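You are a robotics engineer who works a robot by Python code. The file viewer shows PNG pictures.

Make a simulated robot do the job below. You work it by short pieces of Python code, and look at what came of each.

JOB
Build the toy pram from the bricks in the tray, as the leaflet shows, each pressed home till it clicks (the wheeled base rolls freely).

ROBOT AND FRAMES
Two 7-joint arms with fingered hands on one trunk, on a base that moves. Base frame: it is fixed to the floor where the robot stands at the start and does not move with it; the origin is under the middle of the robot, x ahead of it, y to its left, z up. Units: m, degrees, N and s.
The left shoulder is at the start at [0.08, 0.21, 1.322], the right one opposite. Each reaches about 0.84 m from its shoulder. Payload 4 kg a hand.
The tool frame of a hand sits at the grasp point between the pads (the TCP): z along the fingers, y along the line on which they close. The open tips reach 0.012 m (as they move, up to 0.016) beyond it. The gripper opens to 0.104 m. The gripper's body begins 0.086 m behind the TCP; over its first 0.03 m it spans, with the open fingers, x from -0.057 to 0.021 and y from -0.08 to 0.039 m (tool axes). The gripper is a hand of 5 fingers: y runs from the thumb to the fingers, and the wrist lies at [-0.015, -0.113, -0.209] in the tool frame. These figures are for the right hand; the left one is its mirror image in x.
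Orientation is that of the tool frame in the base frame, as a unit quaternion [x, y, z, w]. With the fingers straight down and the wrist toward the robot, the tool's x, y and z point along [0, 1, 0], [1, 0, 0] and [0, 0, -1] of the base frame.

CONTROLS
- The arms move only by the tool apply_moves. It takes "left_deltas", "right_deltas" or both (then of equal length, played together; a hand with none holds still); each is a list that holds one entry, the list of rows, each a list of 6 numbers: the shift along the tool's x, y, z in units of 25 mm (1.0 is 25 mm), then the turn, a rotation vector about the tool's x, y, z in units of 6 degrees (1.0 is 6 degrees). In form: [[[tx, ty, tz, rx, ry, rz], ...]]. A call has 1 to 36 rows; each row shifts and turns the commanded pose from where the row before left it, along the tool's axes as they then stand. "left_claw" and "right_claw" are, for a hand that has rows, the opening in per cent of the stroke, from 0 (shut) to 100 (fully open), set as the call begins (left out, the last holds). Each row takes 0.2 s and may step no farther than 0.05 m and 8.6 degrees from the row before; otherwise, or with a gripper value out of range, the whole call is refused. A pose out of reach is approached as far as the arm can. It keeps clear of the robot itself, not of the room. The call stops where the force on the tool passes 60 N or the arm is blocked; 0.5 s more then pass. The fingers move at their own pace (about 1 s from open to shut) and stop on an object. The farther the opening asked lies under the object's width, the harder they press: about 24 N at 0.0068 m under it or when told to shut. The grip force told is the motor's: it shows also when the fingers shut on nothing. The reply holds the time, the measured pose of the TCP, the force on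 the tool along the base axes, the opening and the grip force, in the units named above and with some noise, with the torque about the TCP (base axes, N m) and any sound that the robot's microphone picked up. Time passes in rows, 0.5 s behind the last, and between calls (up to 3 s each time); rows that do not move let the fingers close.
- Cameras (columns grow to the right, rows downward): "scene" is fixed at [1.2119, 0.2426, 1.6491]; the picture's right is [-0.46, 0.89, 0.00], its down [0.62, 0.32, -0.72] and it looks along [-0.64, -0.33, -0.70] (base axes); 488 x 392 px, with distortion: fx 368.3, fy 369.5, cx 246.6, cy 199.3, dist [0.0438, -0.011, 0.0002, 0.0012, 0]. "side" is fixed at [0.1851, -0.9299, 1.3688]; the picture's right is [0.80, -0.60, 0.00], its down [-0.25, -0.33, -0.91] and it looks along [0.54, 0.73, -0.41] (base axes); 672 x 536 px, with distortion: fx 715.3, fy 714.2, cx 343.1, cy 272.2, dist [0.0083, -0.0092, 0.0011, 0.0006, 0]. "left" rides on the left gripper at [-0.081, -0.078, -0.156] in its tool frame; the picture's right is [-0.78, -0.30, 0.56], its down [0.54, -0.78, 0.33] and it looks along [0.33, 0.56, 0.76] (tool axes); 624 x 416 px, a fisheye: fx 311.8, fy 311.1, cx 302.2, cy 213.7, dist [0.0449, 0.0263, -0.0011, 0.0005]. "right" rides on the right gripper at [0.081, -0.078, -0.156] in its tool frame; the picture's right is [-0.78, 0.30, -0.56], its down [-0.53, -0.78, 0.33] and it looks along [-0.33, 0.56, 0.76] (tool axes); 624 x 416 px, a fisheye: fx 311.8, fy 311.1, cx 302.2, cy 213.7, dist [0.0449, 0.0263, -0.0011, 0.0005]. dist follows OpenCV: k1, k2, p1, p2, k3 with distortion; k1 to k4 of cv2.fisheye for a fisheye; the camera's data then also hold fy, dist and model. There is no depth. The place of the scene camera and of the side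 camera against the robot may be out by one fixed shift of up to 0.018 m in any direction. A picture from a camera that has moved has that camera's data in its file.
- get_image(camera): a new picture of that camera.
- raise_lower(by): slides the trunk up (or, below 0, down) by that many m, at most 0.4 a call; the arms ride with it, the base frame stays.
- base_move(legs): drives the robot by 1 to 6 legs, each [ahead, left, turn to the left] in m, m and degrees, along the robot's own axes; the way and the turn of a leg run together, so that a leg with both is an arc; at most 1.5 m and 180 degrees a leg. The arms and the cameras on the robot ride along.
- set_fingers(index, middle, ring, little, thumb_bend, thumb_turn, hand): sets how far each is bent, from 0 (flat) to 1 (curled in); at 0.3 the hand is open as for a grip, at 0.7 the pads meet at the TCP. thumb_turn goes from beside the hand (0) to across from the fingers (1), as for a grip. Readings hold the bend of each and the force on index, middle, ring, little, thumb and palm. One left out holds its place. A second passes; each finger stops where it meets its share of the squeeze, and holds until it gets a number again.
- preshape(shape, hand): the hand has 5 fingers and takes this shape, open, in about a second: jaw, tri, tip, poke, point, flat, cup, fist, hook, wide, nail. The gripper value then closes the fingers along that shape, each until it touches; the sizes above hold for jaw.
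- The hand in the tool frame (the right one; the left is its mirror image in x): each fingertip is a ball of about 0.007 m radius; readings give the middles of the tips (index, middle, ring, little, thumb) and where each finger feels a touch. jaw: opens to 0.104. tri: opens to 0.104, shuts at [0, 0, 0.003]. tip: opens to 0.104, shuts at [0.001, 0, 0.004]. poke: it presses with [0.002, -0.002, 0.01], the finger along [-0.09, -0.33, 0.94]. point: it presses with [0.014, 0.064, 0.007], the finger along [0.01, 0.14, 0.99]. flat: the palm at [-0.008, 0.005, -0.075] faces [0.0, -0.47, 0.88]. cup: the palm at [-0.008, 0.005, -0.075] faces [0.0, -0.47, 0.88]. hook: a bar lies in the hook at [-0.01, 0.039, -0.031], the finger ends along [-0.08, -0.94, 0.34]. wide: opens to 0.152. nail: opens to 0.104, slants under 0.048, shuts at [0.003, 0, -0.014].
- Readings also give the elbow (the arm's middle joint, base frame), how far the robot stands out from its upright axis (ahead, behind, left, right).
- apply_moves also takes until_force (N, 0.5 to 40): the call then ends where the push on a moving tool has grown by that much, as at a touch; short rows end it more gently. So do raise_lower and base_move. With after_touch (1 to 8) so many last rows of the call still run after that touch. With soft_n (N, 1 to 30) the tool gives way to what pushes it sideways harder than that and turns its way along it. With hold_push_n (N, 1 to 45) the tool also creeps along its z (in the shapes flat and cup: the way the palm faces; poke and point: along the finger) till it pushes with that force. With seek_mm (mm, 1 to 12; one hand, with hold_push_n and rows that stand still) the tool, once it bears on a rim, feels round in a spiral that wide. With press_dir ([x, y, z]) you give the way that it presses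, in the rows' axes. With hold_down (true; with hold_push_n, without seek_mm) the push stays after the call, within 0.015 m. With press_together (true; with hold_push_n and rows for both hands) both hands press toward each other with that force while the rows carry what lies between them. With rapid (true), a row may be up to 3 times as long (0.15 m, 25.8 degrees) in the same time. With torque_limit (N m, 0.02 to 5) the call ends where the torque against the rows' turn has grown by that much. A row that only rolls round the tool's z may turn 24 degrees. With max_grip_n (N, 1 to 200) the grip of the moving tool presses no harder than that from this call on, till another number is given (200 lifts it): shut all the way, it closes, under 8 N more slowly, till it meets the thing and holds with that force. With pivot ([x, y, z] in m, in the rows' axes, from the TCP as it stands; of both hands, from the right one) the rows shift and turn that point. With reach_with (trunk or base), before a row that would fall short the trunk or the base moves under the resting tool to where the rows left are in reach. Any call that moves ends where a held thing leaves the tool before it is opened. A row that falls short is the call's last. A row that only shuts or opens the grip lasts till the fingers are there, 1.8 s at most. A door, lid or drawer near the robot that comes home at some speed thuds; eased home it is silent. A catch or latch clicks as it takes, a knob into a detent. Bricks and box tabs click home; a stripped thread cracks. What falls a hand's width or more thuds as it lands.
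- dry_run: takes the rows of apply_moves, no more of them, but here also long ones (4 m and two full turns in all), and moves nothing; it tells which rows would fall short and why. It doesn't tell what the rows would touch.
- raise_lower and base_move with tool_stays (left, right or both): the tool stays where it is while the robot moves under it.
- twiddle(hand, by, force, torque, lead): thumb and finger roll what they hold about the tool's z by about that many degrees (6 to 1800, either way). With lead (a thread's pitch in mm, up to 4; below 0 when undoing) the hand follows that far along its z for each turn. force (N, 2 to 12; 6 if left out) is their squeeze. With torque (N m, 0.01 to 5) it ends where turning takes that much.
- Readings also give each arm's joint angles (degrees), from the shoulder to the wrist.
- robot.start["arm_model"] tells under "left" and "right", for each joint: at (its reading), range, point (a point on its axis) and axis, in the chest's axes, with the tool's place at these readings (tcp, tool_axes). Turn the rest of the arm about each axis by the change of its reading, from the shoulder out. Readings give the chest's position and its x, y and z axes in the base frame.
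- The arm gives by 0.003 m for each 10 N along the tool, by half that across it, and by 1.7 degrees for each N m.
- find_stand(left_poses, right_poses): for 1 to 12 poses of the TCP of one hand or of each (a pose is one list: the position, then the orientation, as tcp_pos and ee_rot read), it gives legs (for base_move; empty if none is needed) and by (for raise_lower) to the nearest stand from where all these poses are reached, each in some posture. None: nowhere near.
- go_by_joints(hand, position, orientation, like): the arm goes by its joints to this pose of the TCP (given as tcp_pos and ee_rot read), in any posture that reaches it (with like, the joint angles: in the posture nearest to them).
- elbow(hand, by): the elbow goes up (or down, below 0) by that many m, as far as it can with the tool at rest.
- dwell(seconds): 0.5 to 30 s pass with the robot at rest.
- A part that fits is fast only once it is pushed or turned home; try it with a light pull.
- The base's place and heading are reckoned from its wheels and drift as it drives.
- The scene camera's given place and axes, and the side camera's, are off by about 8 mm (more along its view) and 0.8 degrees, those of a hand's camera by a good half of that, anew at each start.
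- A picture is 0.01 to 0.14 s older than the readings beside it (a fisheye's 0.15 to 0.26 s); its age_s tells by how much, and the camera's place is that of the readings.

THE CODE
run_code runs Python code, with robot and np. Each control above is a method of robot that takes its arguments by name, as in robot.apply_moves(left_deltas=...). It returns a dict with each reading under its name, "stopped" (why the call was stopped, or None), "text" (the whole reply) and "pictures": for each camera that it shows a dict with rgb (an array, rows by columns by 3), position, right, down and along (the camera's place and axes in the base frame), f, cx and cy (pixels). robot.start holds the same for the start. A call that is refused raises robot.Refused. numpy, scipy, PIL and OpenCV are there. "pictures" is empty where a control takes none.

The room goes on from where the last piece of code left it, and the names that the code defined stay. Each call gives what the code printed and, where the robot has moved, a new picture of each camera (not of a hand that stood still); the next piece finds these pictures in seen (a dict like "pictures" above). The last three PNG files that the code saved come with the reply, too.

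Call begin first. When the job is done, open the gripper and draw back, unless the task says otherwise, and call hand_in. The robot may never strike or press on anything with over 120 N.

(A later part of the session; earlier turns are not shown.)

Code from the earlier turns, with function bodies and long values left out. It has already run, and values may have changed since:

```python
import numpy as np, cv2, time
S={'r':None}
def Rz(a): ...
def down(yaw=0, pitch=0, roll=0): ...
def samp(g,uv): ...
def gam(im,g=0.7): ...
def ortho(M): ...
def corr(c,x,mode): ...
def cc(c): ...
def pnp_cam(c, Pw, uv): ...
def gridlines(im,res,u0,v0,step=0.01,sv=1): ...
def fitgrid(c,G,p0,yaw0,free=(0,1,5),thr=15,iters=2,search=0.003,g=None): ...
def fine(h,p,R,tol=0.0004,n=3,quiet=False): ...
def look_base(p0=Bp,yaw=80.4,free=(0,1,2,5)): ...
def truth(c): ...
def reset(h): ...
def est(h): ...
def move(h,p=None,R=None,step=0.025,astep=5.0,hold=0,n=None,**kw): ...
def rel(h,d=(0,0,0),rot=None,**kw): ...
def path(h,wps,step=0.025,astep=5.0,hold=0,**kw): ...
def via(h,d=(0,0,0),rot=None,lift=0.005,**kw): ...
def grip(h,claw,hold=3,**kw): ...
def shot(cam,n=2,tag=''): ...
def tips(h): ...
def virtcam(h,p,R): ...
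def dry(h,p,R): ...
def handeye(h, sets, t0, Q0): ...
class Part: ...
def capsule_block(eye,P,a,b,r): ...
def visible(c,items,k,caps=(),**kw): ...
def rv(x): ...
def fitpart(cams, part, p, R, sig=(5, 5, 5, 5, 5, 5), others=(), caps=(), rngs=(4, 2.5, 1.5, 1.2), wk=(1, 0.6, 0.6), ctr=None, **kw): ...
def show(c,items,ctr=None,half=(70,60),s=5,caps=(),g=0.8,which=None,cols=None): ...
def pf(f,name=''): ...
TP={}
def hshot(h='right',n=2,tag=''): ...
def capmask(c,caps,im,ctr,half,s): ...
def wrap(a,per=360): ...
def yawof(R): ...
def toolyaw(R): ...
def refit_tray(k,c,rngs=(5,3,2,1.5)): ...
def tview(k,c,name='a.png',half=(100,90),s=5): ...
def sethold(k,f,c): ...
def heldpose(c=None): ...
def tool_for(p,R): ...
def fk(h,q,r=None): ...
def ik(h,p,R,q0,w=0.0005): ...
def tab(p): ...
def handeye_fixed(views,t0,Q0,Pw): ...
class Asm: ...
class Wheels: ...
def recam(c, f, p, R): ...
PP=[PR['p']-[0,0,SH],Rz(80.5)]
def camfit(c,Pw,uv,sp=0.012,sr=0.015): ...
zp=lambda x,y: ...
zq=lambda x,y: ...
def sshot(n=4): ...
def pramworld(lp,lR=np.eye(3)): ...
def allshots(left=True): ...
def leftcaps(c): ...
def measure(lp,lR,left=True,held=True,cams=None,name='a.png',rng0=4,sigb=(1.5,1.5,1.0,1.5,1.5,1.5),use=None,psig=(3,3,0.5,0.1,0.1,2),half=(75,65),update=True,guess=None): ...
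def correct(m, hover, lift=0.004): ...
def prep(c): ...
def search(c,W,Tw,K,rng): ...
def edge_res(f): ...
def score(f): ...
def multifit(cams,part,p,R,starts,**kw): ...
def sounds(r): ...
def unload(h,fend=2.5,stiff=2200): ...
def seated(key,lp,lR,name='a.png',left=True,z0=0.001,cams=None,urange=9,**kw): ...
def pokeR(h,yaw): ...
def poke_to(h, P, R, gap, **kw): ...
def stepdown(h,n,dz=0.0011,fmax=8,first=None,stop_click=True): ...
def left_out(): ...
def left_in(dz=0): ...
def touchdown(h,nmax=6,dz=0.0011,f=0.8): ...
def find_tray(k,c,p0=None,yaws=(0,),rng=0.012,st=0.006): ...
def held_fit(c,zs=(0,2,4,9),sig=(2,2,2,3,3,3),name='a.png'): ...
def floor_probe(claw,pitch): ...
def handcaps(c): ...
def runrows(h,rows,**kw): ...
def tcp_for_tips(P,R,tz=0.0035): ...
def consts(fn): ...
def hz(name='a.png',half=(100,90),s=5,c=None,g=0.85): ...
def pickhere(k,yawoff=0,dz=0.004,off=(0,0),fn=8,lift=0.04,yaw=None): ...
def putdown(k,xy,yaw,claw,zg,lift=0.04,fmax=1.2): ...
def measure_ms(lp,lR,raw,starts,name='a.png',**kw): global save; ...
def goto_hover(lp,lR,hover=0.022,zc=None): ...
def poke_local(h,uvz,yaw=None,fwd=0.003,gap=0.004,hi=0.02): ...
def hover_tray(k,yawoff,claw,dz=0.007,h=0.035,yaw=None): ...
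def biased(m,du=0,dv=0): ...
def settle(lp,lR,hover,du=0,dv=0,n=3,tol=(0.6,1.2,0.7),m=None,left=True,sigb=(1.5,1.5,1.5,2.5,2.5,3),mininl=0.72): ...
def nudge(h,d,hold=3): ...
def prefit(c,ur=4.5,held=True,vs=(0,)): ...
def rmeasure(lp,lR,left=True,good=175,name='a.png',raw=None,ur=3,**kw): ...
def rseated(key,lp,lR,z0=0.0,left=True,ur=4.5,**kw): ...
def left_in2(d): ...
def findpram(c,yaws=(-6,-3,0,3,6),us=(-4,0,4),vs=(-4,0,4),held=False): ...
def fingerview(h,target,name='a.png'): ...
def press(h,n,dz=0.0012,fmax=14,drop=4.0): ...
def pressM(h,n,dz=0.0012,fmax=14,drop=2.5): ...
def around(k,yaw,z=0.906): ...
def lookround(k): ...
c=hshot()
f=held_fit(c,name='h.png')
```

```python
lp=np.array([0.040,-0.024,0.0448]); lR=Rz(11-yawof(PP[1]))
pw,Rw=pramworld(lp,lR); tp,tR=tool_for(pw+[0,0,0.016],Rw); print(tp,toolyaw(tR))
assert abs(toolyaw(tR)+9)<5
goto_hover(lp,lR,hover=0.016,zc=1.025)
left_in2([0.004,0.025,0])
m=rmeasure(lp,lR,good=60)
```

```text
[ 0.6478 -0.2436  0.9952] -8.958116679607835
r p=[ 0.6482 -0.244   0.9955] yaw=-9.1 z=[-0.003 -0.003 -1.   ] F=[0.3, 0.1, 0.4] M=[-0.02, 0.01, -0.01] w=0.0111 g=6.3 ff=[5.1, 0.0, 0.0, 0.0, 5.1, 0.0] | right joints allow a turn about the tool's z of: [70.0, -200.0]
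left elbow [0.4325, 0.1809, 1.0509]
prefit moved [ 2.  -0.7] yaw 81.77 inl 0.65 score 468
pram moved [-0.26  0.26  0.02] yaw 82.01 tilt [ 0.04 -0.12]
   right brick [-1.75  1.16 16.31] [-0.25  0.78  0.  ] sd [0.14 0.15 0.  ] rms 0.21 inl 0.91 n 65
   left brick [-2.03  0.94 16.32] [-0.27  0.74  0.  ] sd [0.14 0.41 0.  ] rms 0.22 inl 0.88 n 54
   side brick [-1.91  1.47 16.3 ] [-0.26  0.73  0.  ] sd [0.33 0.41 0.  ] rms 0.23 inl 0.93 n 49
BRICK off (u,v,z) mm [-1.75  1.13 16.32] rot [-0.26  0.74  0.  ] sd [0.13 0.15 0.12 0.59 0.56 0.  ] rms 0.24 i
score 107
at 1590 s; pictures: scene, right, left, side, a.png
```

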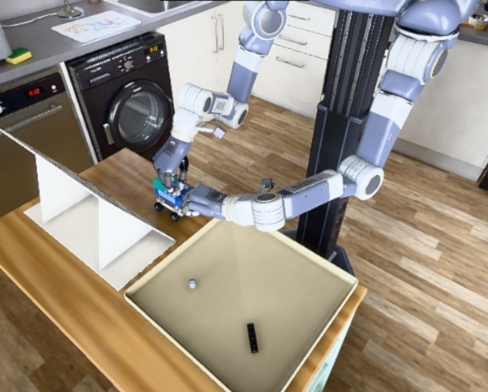

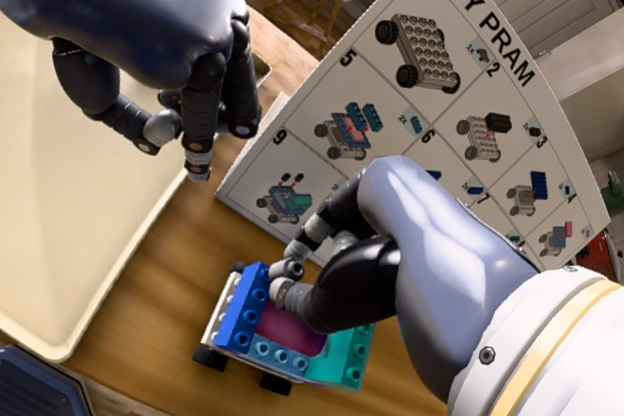

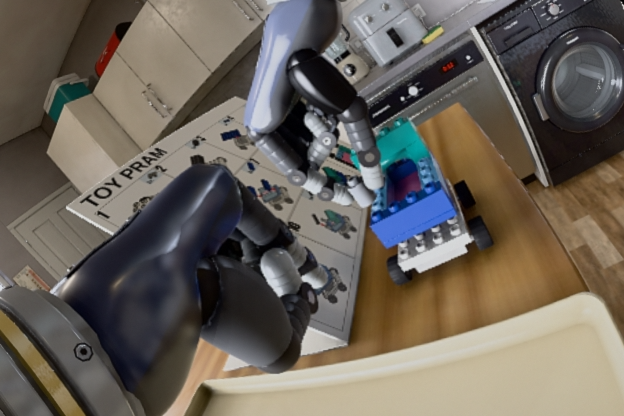

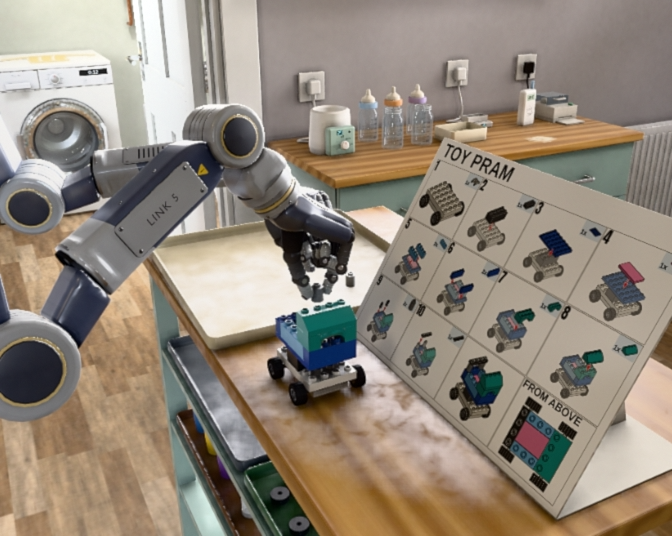

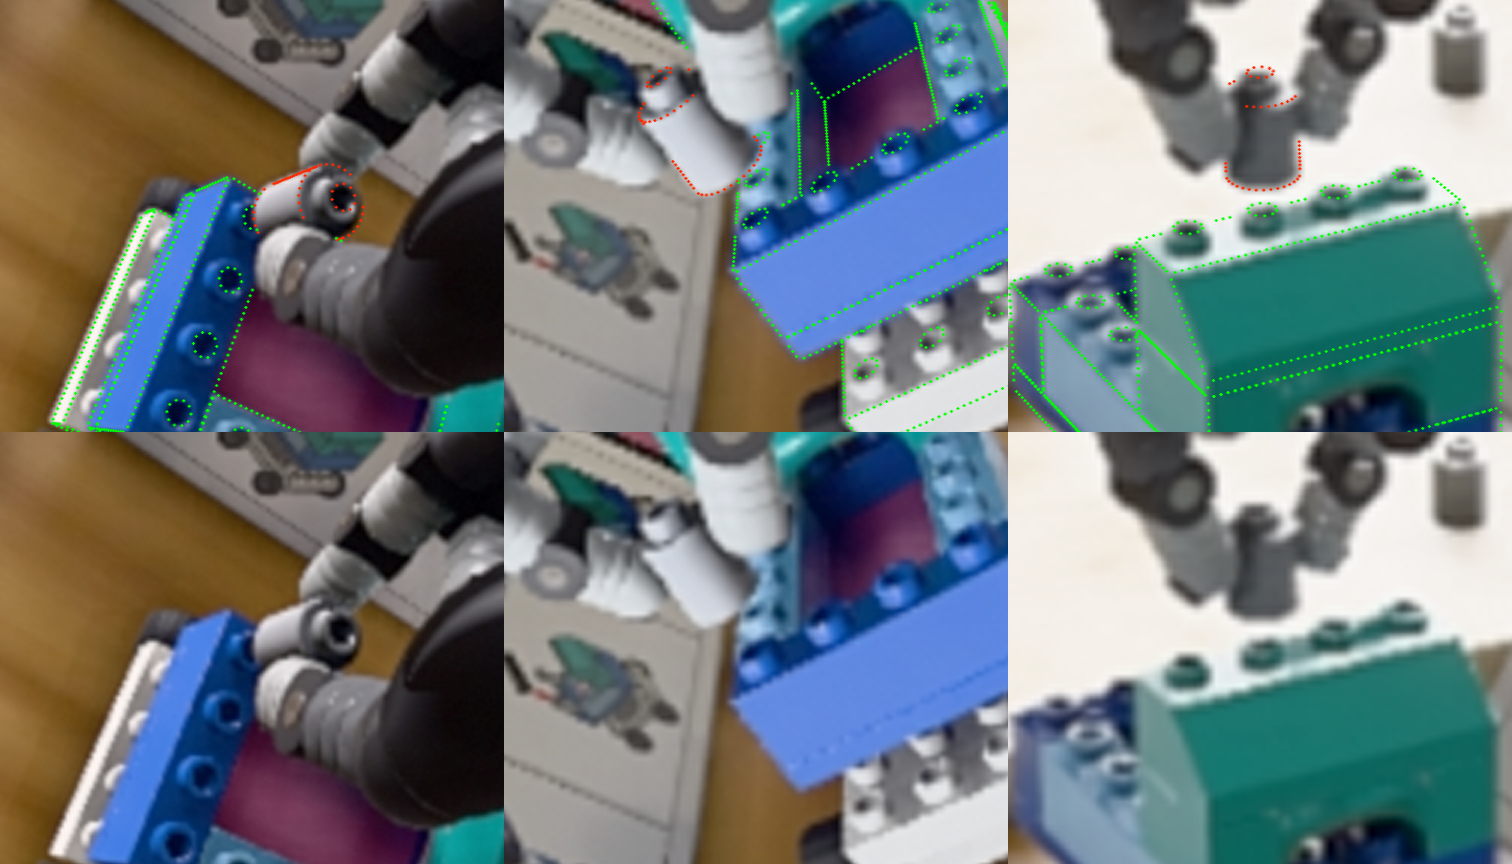

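```python
p0,R0=est('right')
print(dry('right',p0,down(36)))
move('right',p0+PP[1]@np.array([0.0015,-0.001,-0.003]),down(36),astep=5,hold=3)
lR=Rz(56-yawof(PP[1]))
m=rmeasure(lp,lR,good=60)
```

```text
every row is in reach
r p=[ 0.6485 -0.2417  0.992 ] yaw=35.9 z=[-0.001  0.003 -1.   ] F=[0.2, -0.7, 0.1] M=[0.04, 0.0, -0.01] w=0.0116 g=5.9 ff=[5.8, 0.1, 0.0, 0.0, 5.7, 0.0] | right joints allow a turn about the tool's z of: [110.0, -160.0]
prefit moved [-2.2  0.2] yaw 81.87 inl 0.83 score 476
pram moved [-0.08  0.31  0.06] yaw 81.81 tilt [ 0.04 -0.07]
   right brick [ 1.82  0.45 14.11] [-2.36  1.    0.  ] sd [0.24 0.08 0.  ] rms 0.26 inl 0.82 n 71
   left brick [ 1.62  0.07 14.12] [-2.38  1.02  0.  ] sd [0.16 0.42 0.  ] rms 0.30 inl 0.89 n 53
   side brick [ 1.12  0.5  14.08] [-2.39  1.01  0.  ] sd [0.36 0.47 0.  ] rms 0.22 inl 0.93 n 41
BRICK off (u,v,z) mm [ 1.82  0.18 14.11] rot [-2.38  1.01  0.  ] sd [0.17 0.14 0.14 0.55 0.68 0.  ] rms 0.28 i
score 88
at 1594 s; pictures: scene, right, side, a.png
```

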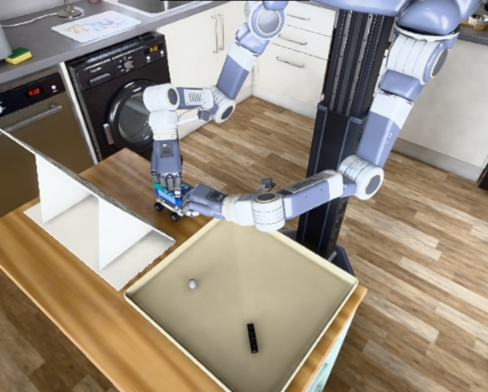

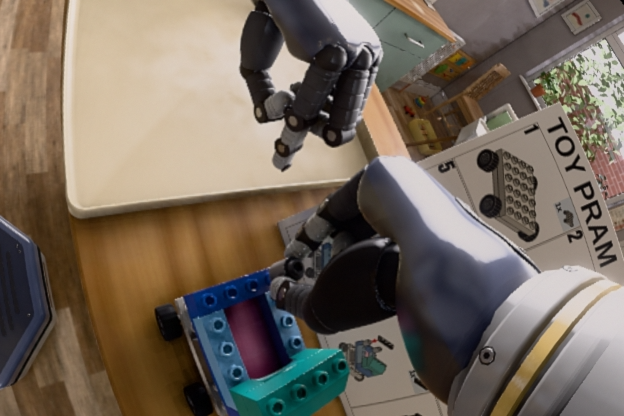

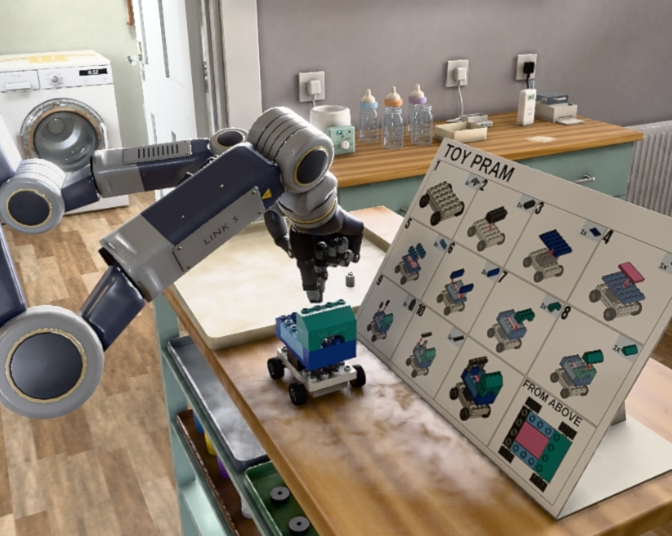

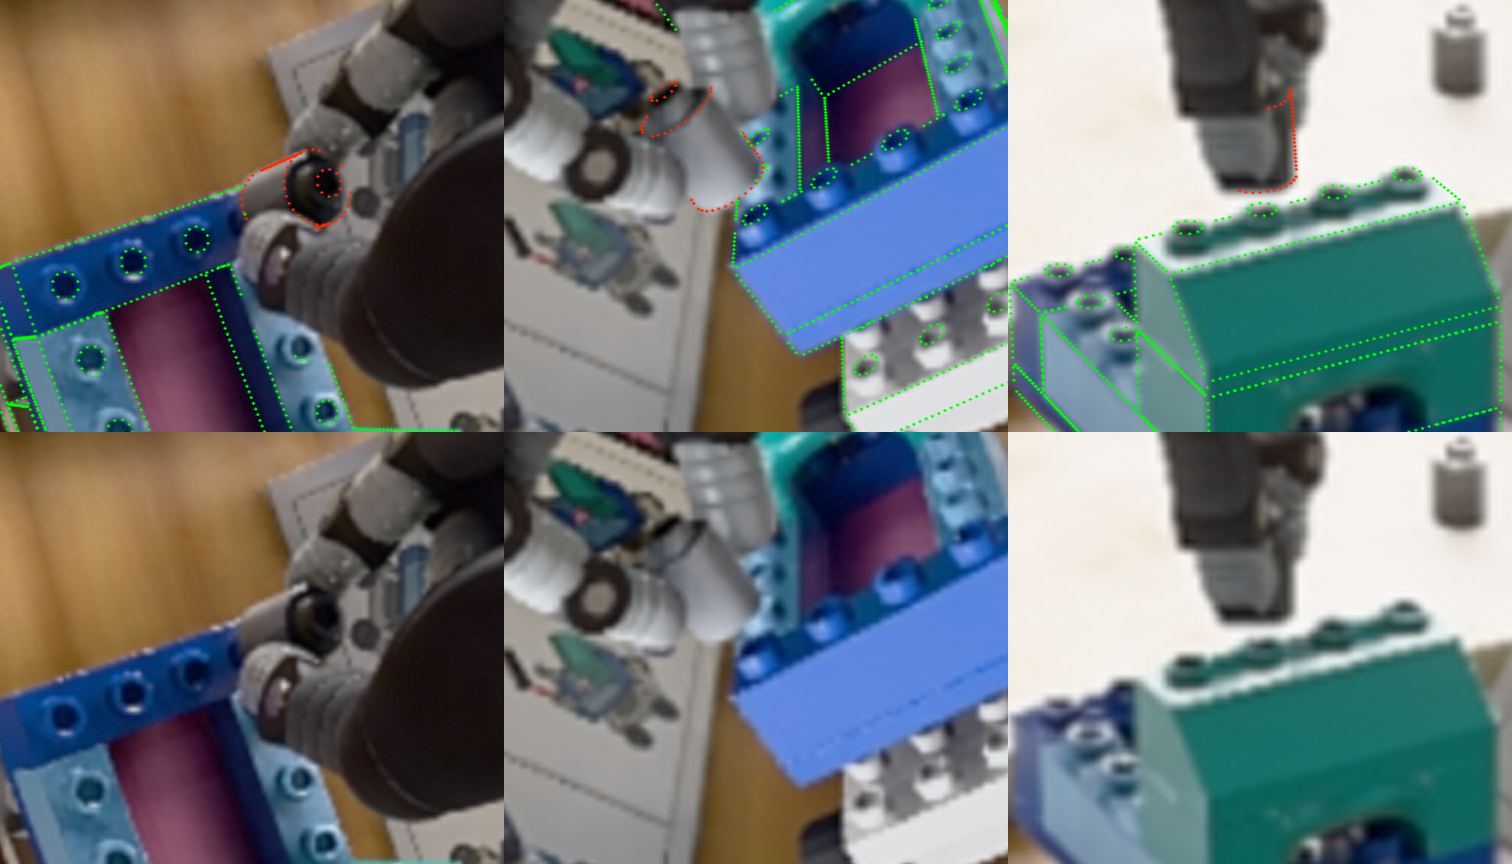

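```python
p0,R0=est('right')
move('right',p0+PP[1]@np.array([-0.0016,-0.0002,-0.007]),R0,step=0.004,hold=3)
m=rmeasure(lp,lR,good=60)
```

```text
r p=[ 0.6483 -0.2432  0.9862] yaw=35.9 z=[-0.001  0.003 -1.   ] F=[-0.3, -0.1, -1.2] M=[-0.03, 0.0, 0.02] w=0.0139 g=6.0 ff=[5.5, 0.0, 0.0, 0.1, 5.5, 0.1] | right joints allow a turn about the tool's z of: [110.0, -160.0]
prefit moved [-1.8  0.8] yaw 81.82 inl 0.84 score 483
pram moved [-0.01  0.15  0.08] yaw 81.89 tilt [ 0.06 -0.06]
   right brick [-0.28  0.35  7.77] [-1.09  1.36  0.  ] sd [0.22 0.08 0.  ] rms 0.24 inl 0.89 n 67
   left brick [-0.45 -0.09  7.77] [-1.12  1.39  0.  ] sd [0.16 0.39 0.  ] rms 0.25 inl 0.85 n 56
   side brick [-0.28  0.01  7.78] [-1.09  1.37  0.  ] sd [0.59 0.83 0.  ] rms 0.26 inl 0.82 n 28
BRICK off (u,v,z) mm [-0.25  0.06  7.78] rot [-1.1   1.37  0.  ] sd [0.16 0.14 0.15 0.56 0.66 0.  ] rms 0.26 i
score 78
at 1596 s; pictures: scene, right, side, a.png
```

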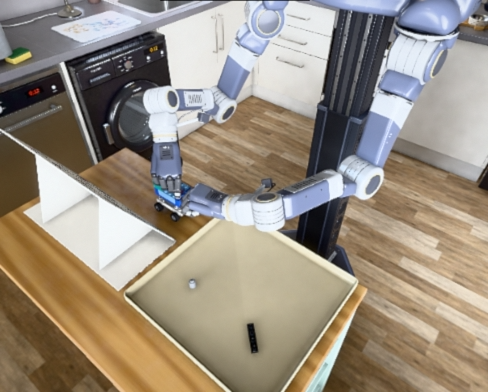

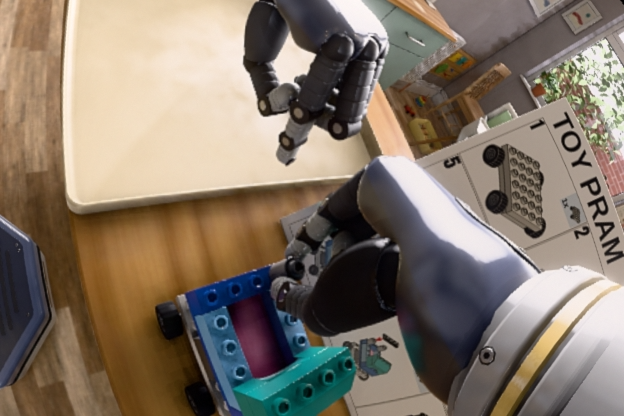

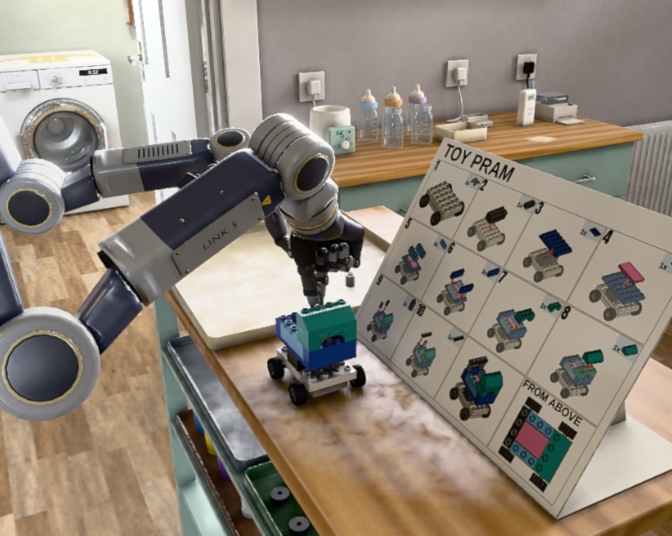

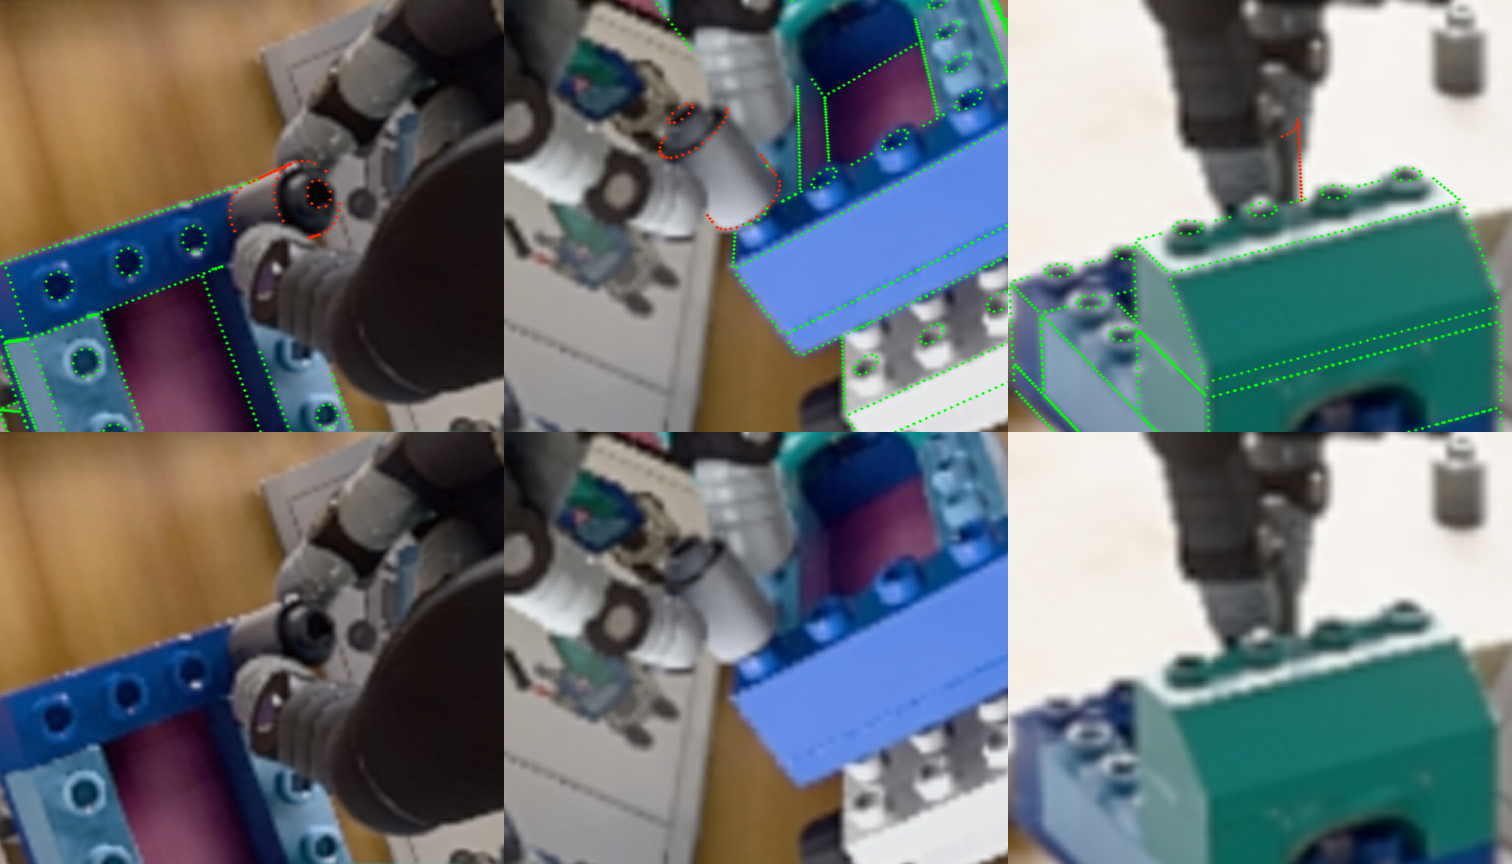

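```python
stepdown('right',2,dz=0.0012,fmax=1.0)
m=rmeasure(lp,lR,good=60)
if np.hypot(m['e'][0],m['e'][1])<0.9:
    stepdown('right',3,dz=0.0011,fmax=1.0)
    m=rmeasure(lp,lR,good=60)
```

```text
down 1.2 p [0.6484, -0.2441, 0.9833] F [0.23 0.59 0.15] ff [5.5, 0.0, 5.5] tip [ 0.5 13.4  3. ] []
down 2.4 p [0.648, -0.2424, 0.9824] F [-0.02 -0.65  0.19] ff [5.0, 0.1, 5.1] tip [-0.4 12.9  4. ] []
prefit moved [-2.1  0.2] yaw 81.89 inl 0.84 score 472
pram moved [-0.02  0.31  0.09] yaw 81.78 tilt [ 0.04 -0.04]
   right brick [0.67 0.84 4.81] [-0.44  2.02  0.  ] sd [0.24 0.08 0.  ] rms 0.23 inl 0.89 n 64
   left brick [0.56 0.78 4.79] [-0.45  2.05  0.  ] sd [0.17 0.39 0.  ] rms 0.33 inl 0.70 n 58
   side brick [0.64 0.84 4.8 ] [-0.45  2.03  0.  ] sd [0.58 0.8  0.  ] rms 0.22 inl 0.85 n 19
BRICK off (u,v,z) mm [0.67 0.82 4.8 ] rot [-0.45  2.03  0.  ] sd [0.17 0.13 0.15 0.56 0.75 0.  ] rms 0.27 inl 
score 76
at 1599 s; pictures: scene, side, a.png
```

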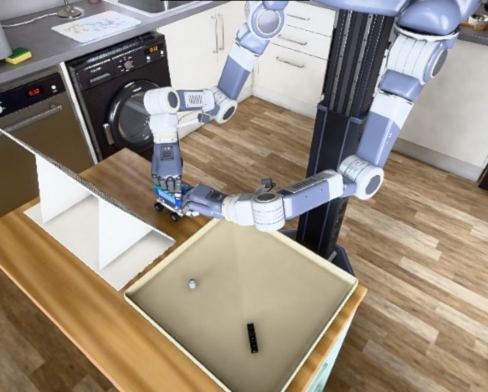

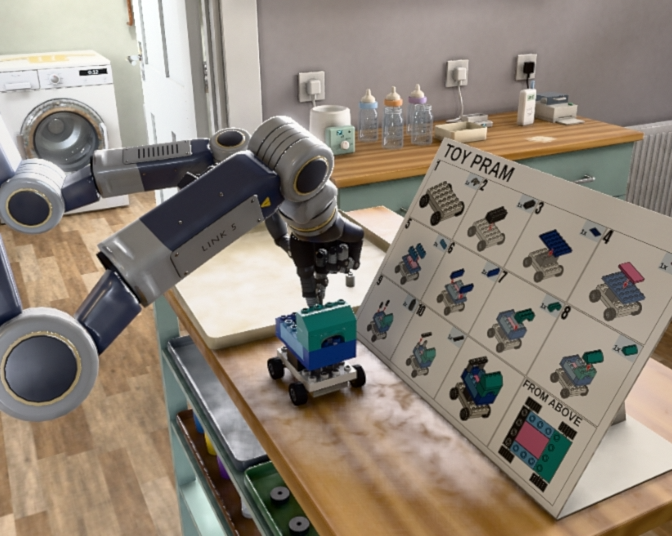

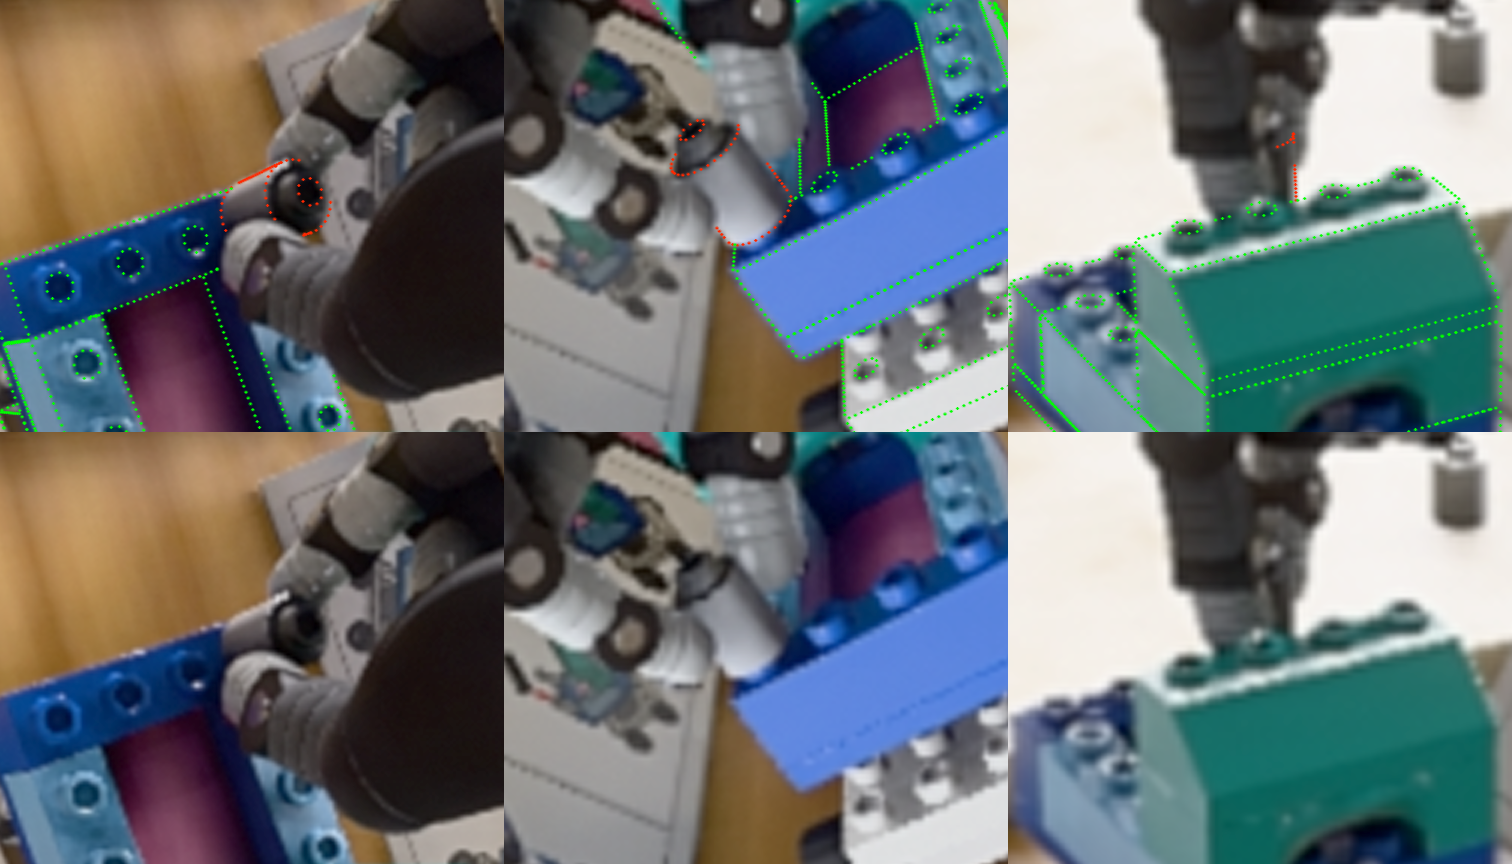

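```python
nudge('right',PP[1]@np.array([-0.0006,-0.0007,-0.0009]))
m=rmeasure(lp,lR,good=60)
if np.hypot(m['e'][0],m['e'][1])<0.9:
    stepdown('right',2,dz=0.0011,fmax=1.3)
    m=rmeasure(lp,lR,good=60)
```

```text
nudge [ 0.6 -0.7 -0.9] F [0.0, -0.1, 0.39] []
prefit moved [-1.8  0.7] yaw 81.83 inl 0.85 score 467
pram moved [0.02 0.18 0.1 ] yaw 81.81 tilt [ 0.05 -0.05]
   right brick [0.2  0.15 3.96] [1.16 1.27 0.  ] sd [0.23 0.08 0.  ] rms 0.20 inl 0.88 n 63
   left brick [-0.14 -0.05  3.95] [1.15 1.3  0.  ] sd [0.16 0.4  0.  ] rms 0.32 inl 0.77 n 54
   side brick [-0.03  0.11  3.95] [1.16 1.27 0.  ] sd [0.53 0.69 0.  ] rms 0.25 inl 0.75 n 23
BRICK off (u,v,z) mm [0.19 0.07 3.96] rot [1.16 1.28 0.  ] sd [0.16 0.14 0.15 0.56 0.71 0.  ] rms 0.26 inl 0.8
score 77
down 1.1 p [0.6495, -0.2441, 0.981] F [ 0.07 -0.25  2.43] ff [5.8, 0.0, 5.9] tip [ 1.4 12.7  3.6] []
prefit moved [-2.1  0.2] yaw 81.84 inl 0.85 score 465
pram moved [0.03 0.27 0.09] yaw 81.83 tilt [ 0.04 -0.05]
   right brick [0.16 0.29 3.22] [-0.98 -0.02  0.  ] sd [0.22 0.08 0.  ] rms 0.22 inl 0.87 n 66
   left brick [-0.14  0.03  3.23] [-0.99 -0.    0.  ] sd [0.18 0.4  0.  ] rms 0.35 inl 0.79 n 56
   side brick [ 0.03 -0.1   3.23] [-0.96 -0.02  0.  ] sd [0.59 0.82 0.  ] rms 0.39 inl 0.59 n 24
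BRICK off (u,v,z) mm [0.17 0.12 3.23] rot [-0.98 -0.01  0.  ] sd [0.2  0.13 0.16 0.57 0.76 0.  ] rms 0.28 inl 
score 69
at 1602 s; pictures: scene, side, a.png
```

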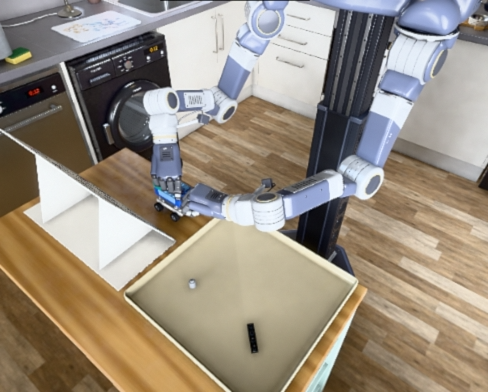

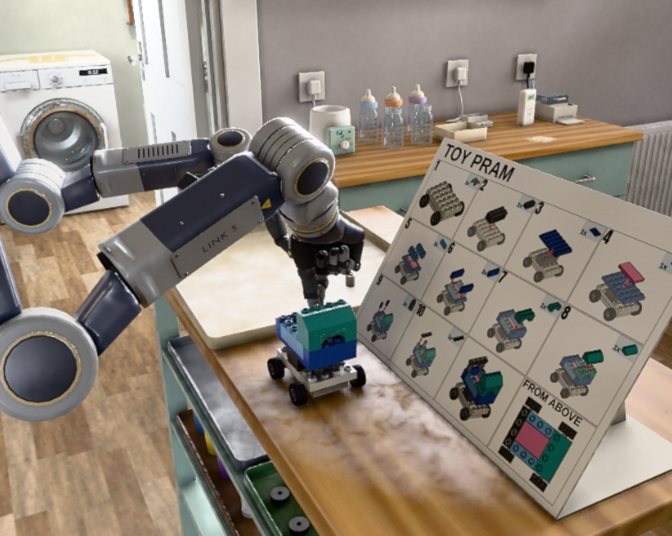

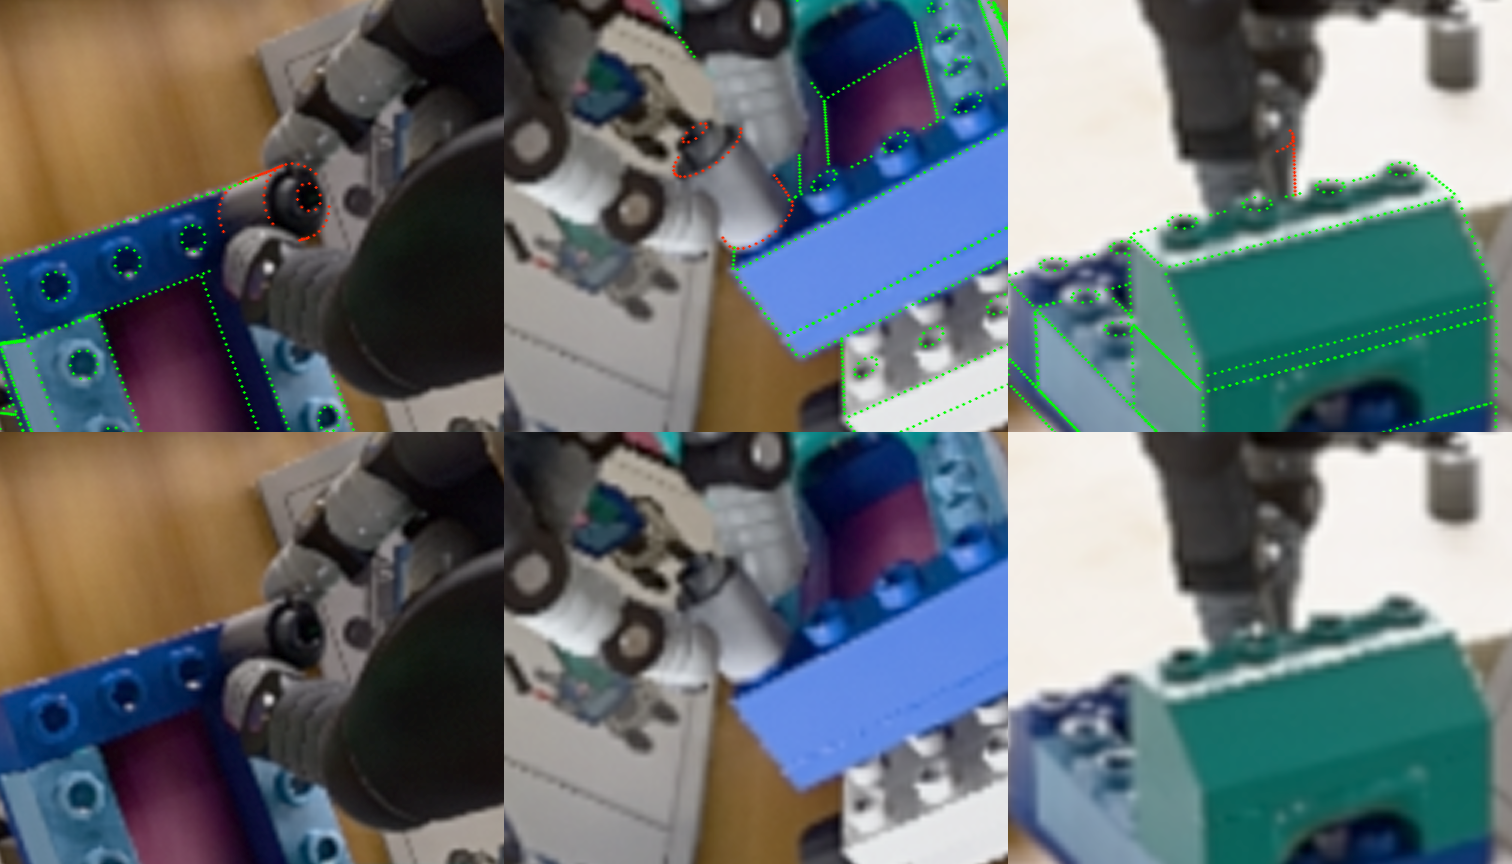

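```python
grip('right',0,hold=4,max_grip_n=9)
res=press('right',3,dz=0.0011,fmax=5.5,drop=2.5)
print(res,S['r'].get('right_touch'))
m=rmeasure(lp,lR,good=60)
```

```text
r p=[ 0.6494 -0.2441  0.9808] yaw=35.9 z=[ 0.001  0.002 -1.   ] F=[0.9, 0.1, 1.1] M=[-0.03, -0.01, 0.02] w=0.0114 g=8.8 ff=[8.2, 0.0, 0.0, 0.0, 8.3, 0.0] | right joints allow a turn about the tool's z of: [230.0, -160.0]
1.1 z 0.981 F [-0.47  0.12  3.37] ff [8.5, 0.1, 8.8] other [0.31, 0.24, -0.23] []
2.2 z 0.9808 F [-0.23  0.27  3.25] ff [8.6, 0.0, 8.7] other [-0.34, -0.07, -0.67] []
3.3 z 0.979 F [-0.31 -0.03  3.46] ff [8.6, 0.1, 8.7] other [-0.05, 0.12, 0.37] []
n [[0.0007, 0.0085, 0.0041], None, None, None, [0.0005, -0.0076, 0.0023]]
prefit moved [-1.4  0.7] yaw 81.85 inl 0.83 score 470
pram moved [0.02 0.15 0.08] yaw 81.82 tilt [ 0.05 -0.04]
   right brick [0.18 0.11 1.33] [-0.67 -0.01  0.  ] sd [0.22 0.08 0.  ] rms 0.22 inl 0.90 n 70
   left brick [ 0.02 -0.01  1.32] [-0.69 -0.01  0.  ] sd [0.17 0.38 0.  ] rms 0.29 inl 0.82 n 53
   side brick [-0.1   0.21  1.32] [-0.68 -0.02  0.  ] sd [0.49 0.64 0.  ] rms 0.25 inl 0.77 n 21
BRICK off (u,v,z) mm [0.18 0.08 1.34] rot [-0.68 -0.01  0.  ] sd [0.2  0.13 0.14 0.51 0.72 0.  ] rms 0.25 inl 
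score 79
at 1606 s; pictures: scene, side, a.png
```

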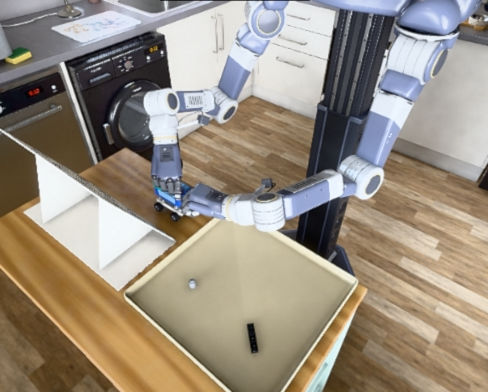

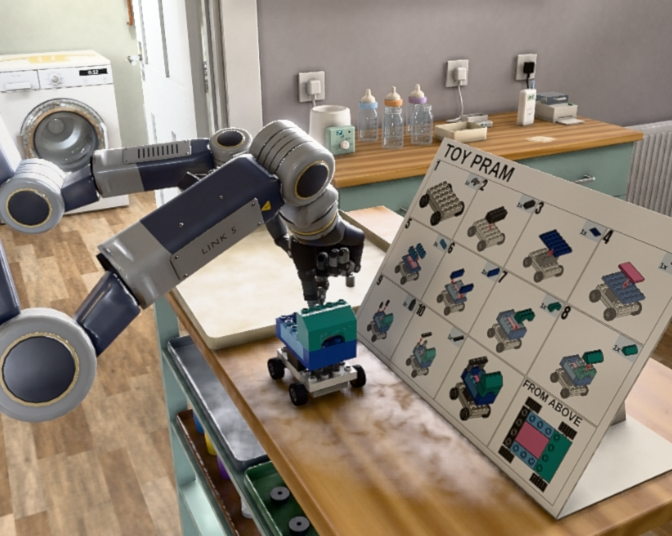

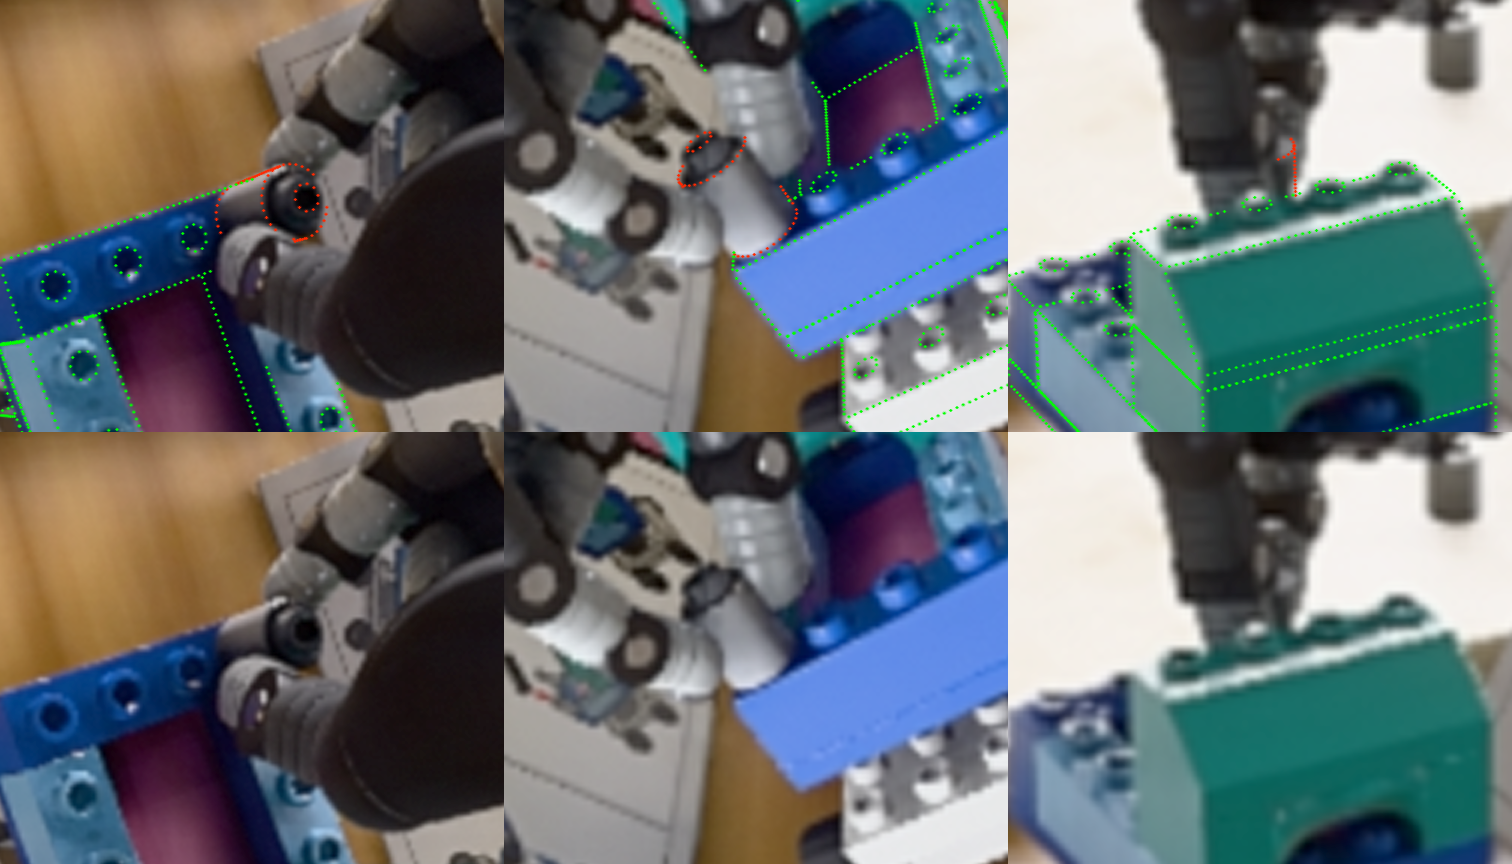

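```python
res=press('right',3,dz=0.0011,fmax=5.5,drop=2.5)
print(res,S['r'].get('right_touch'))
m=rmeasure(lp,lR,good=60)
```

```text
1.1 z 0.9791 F [-0.87  0.19  3.41] ff [8.7, 0.0, 8.9] other [-0.33, -0.41, -0.04] ['heard: click']
click [[0.001, 0.008, 0.0038], None, None, None, [0.0, -0.0075, 0.0023]]
prefit moved [-0.4 -0.3] yaw 81.73 inl 0.81 score 449
pram moved [-0.08  0.32  0.02] yaw 81.59 tilt [ 0.02 -0.08]
   right brick [0.14 0.23 0.76] [-0.8   0.08  0.  ] sd [0.23 0.08 0.  ] rms 0.22 inl 0.91 n 65
   left brick [-0.01 -0.07  0.76] [-0.79  0.08  0.  ] sd [0.16 0.39 0.  ] rms 0.25 inl 0.95 n 54
   side brick [0.17 0.18 0.77] [-0.8   0.08  0.  ] sd [0.62 0.82 0.  ] rms 0.50 inl 0.31 n 22
BRICK off (u,v,z) mm [0.15 0.04 0.77] rot [-0.8   0.07  0.  ] sd [0.18 0.13 0.15 0.54 0.71 0.  ] rms 0.25 inl 
score 70
at 1608 s; pictures: scene, side, a.png
```

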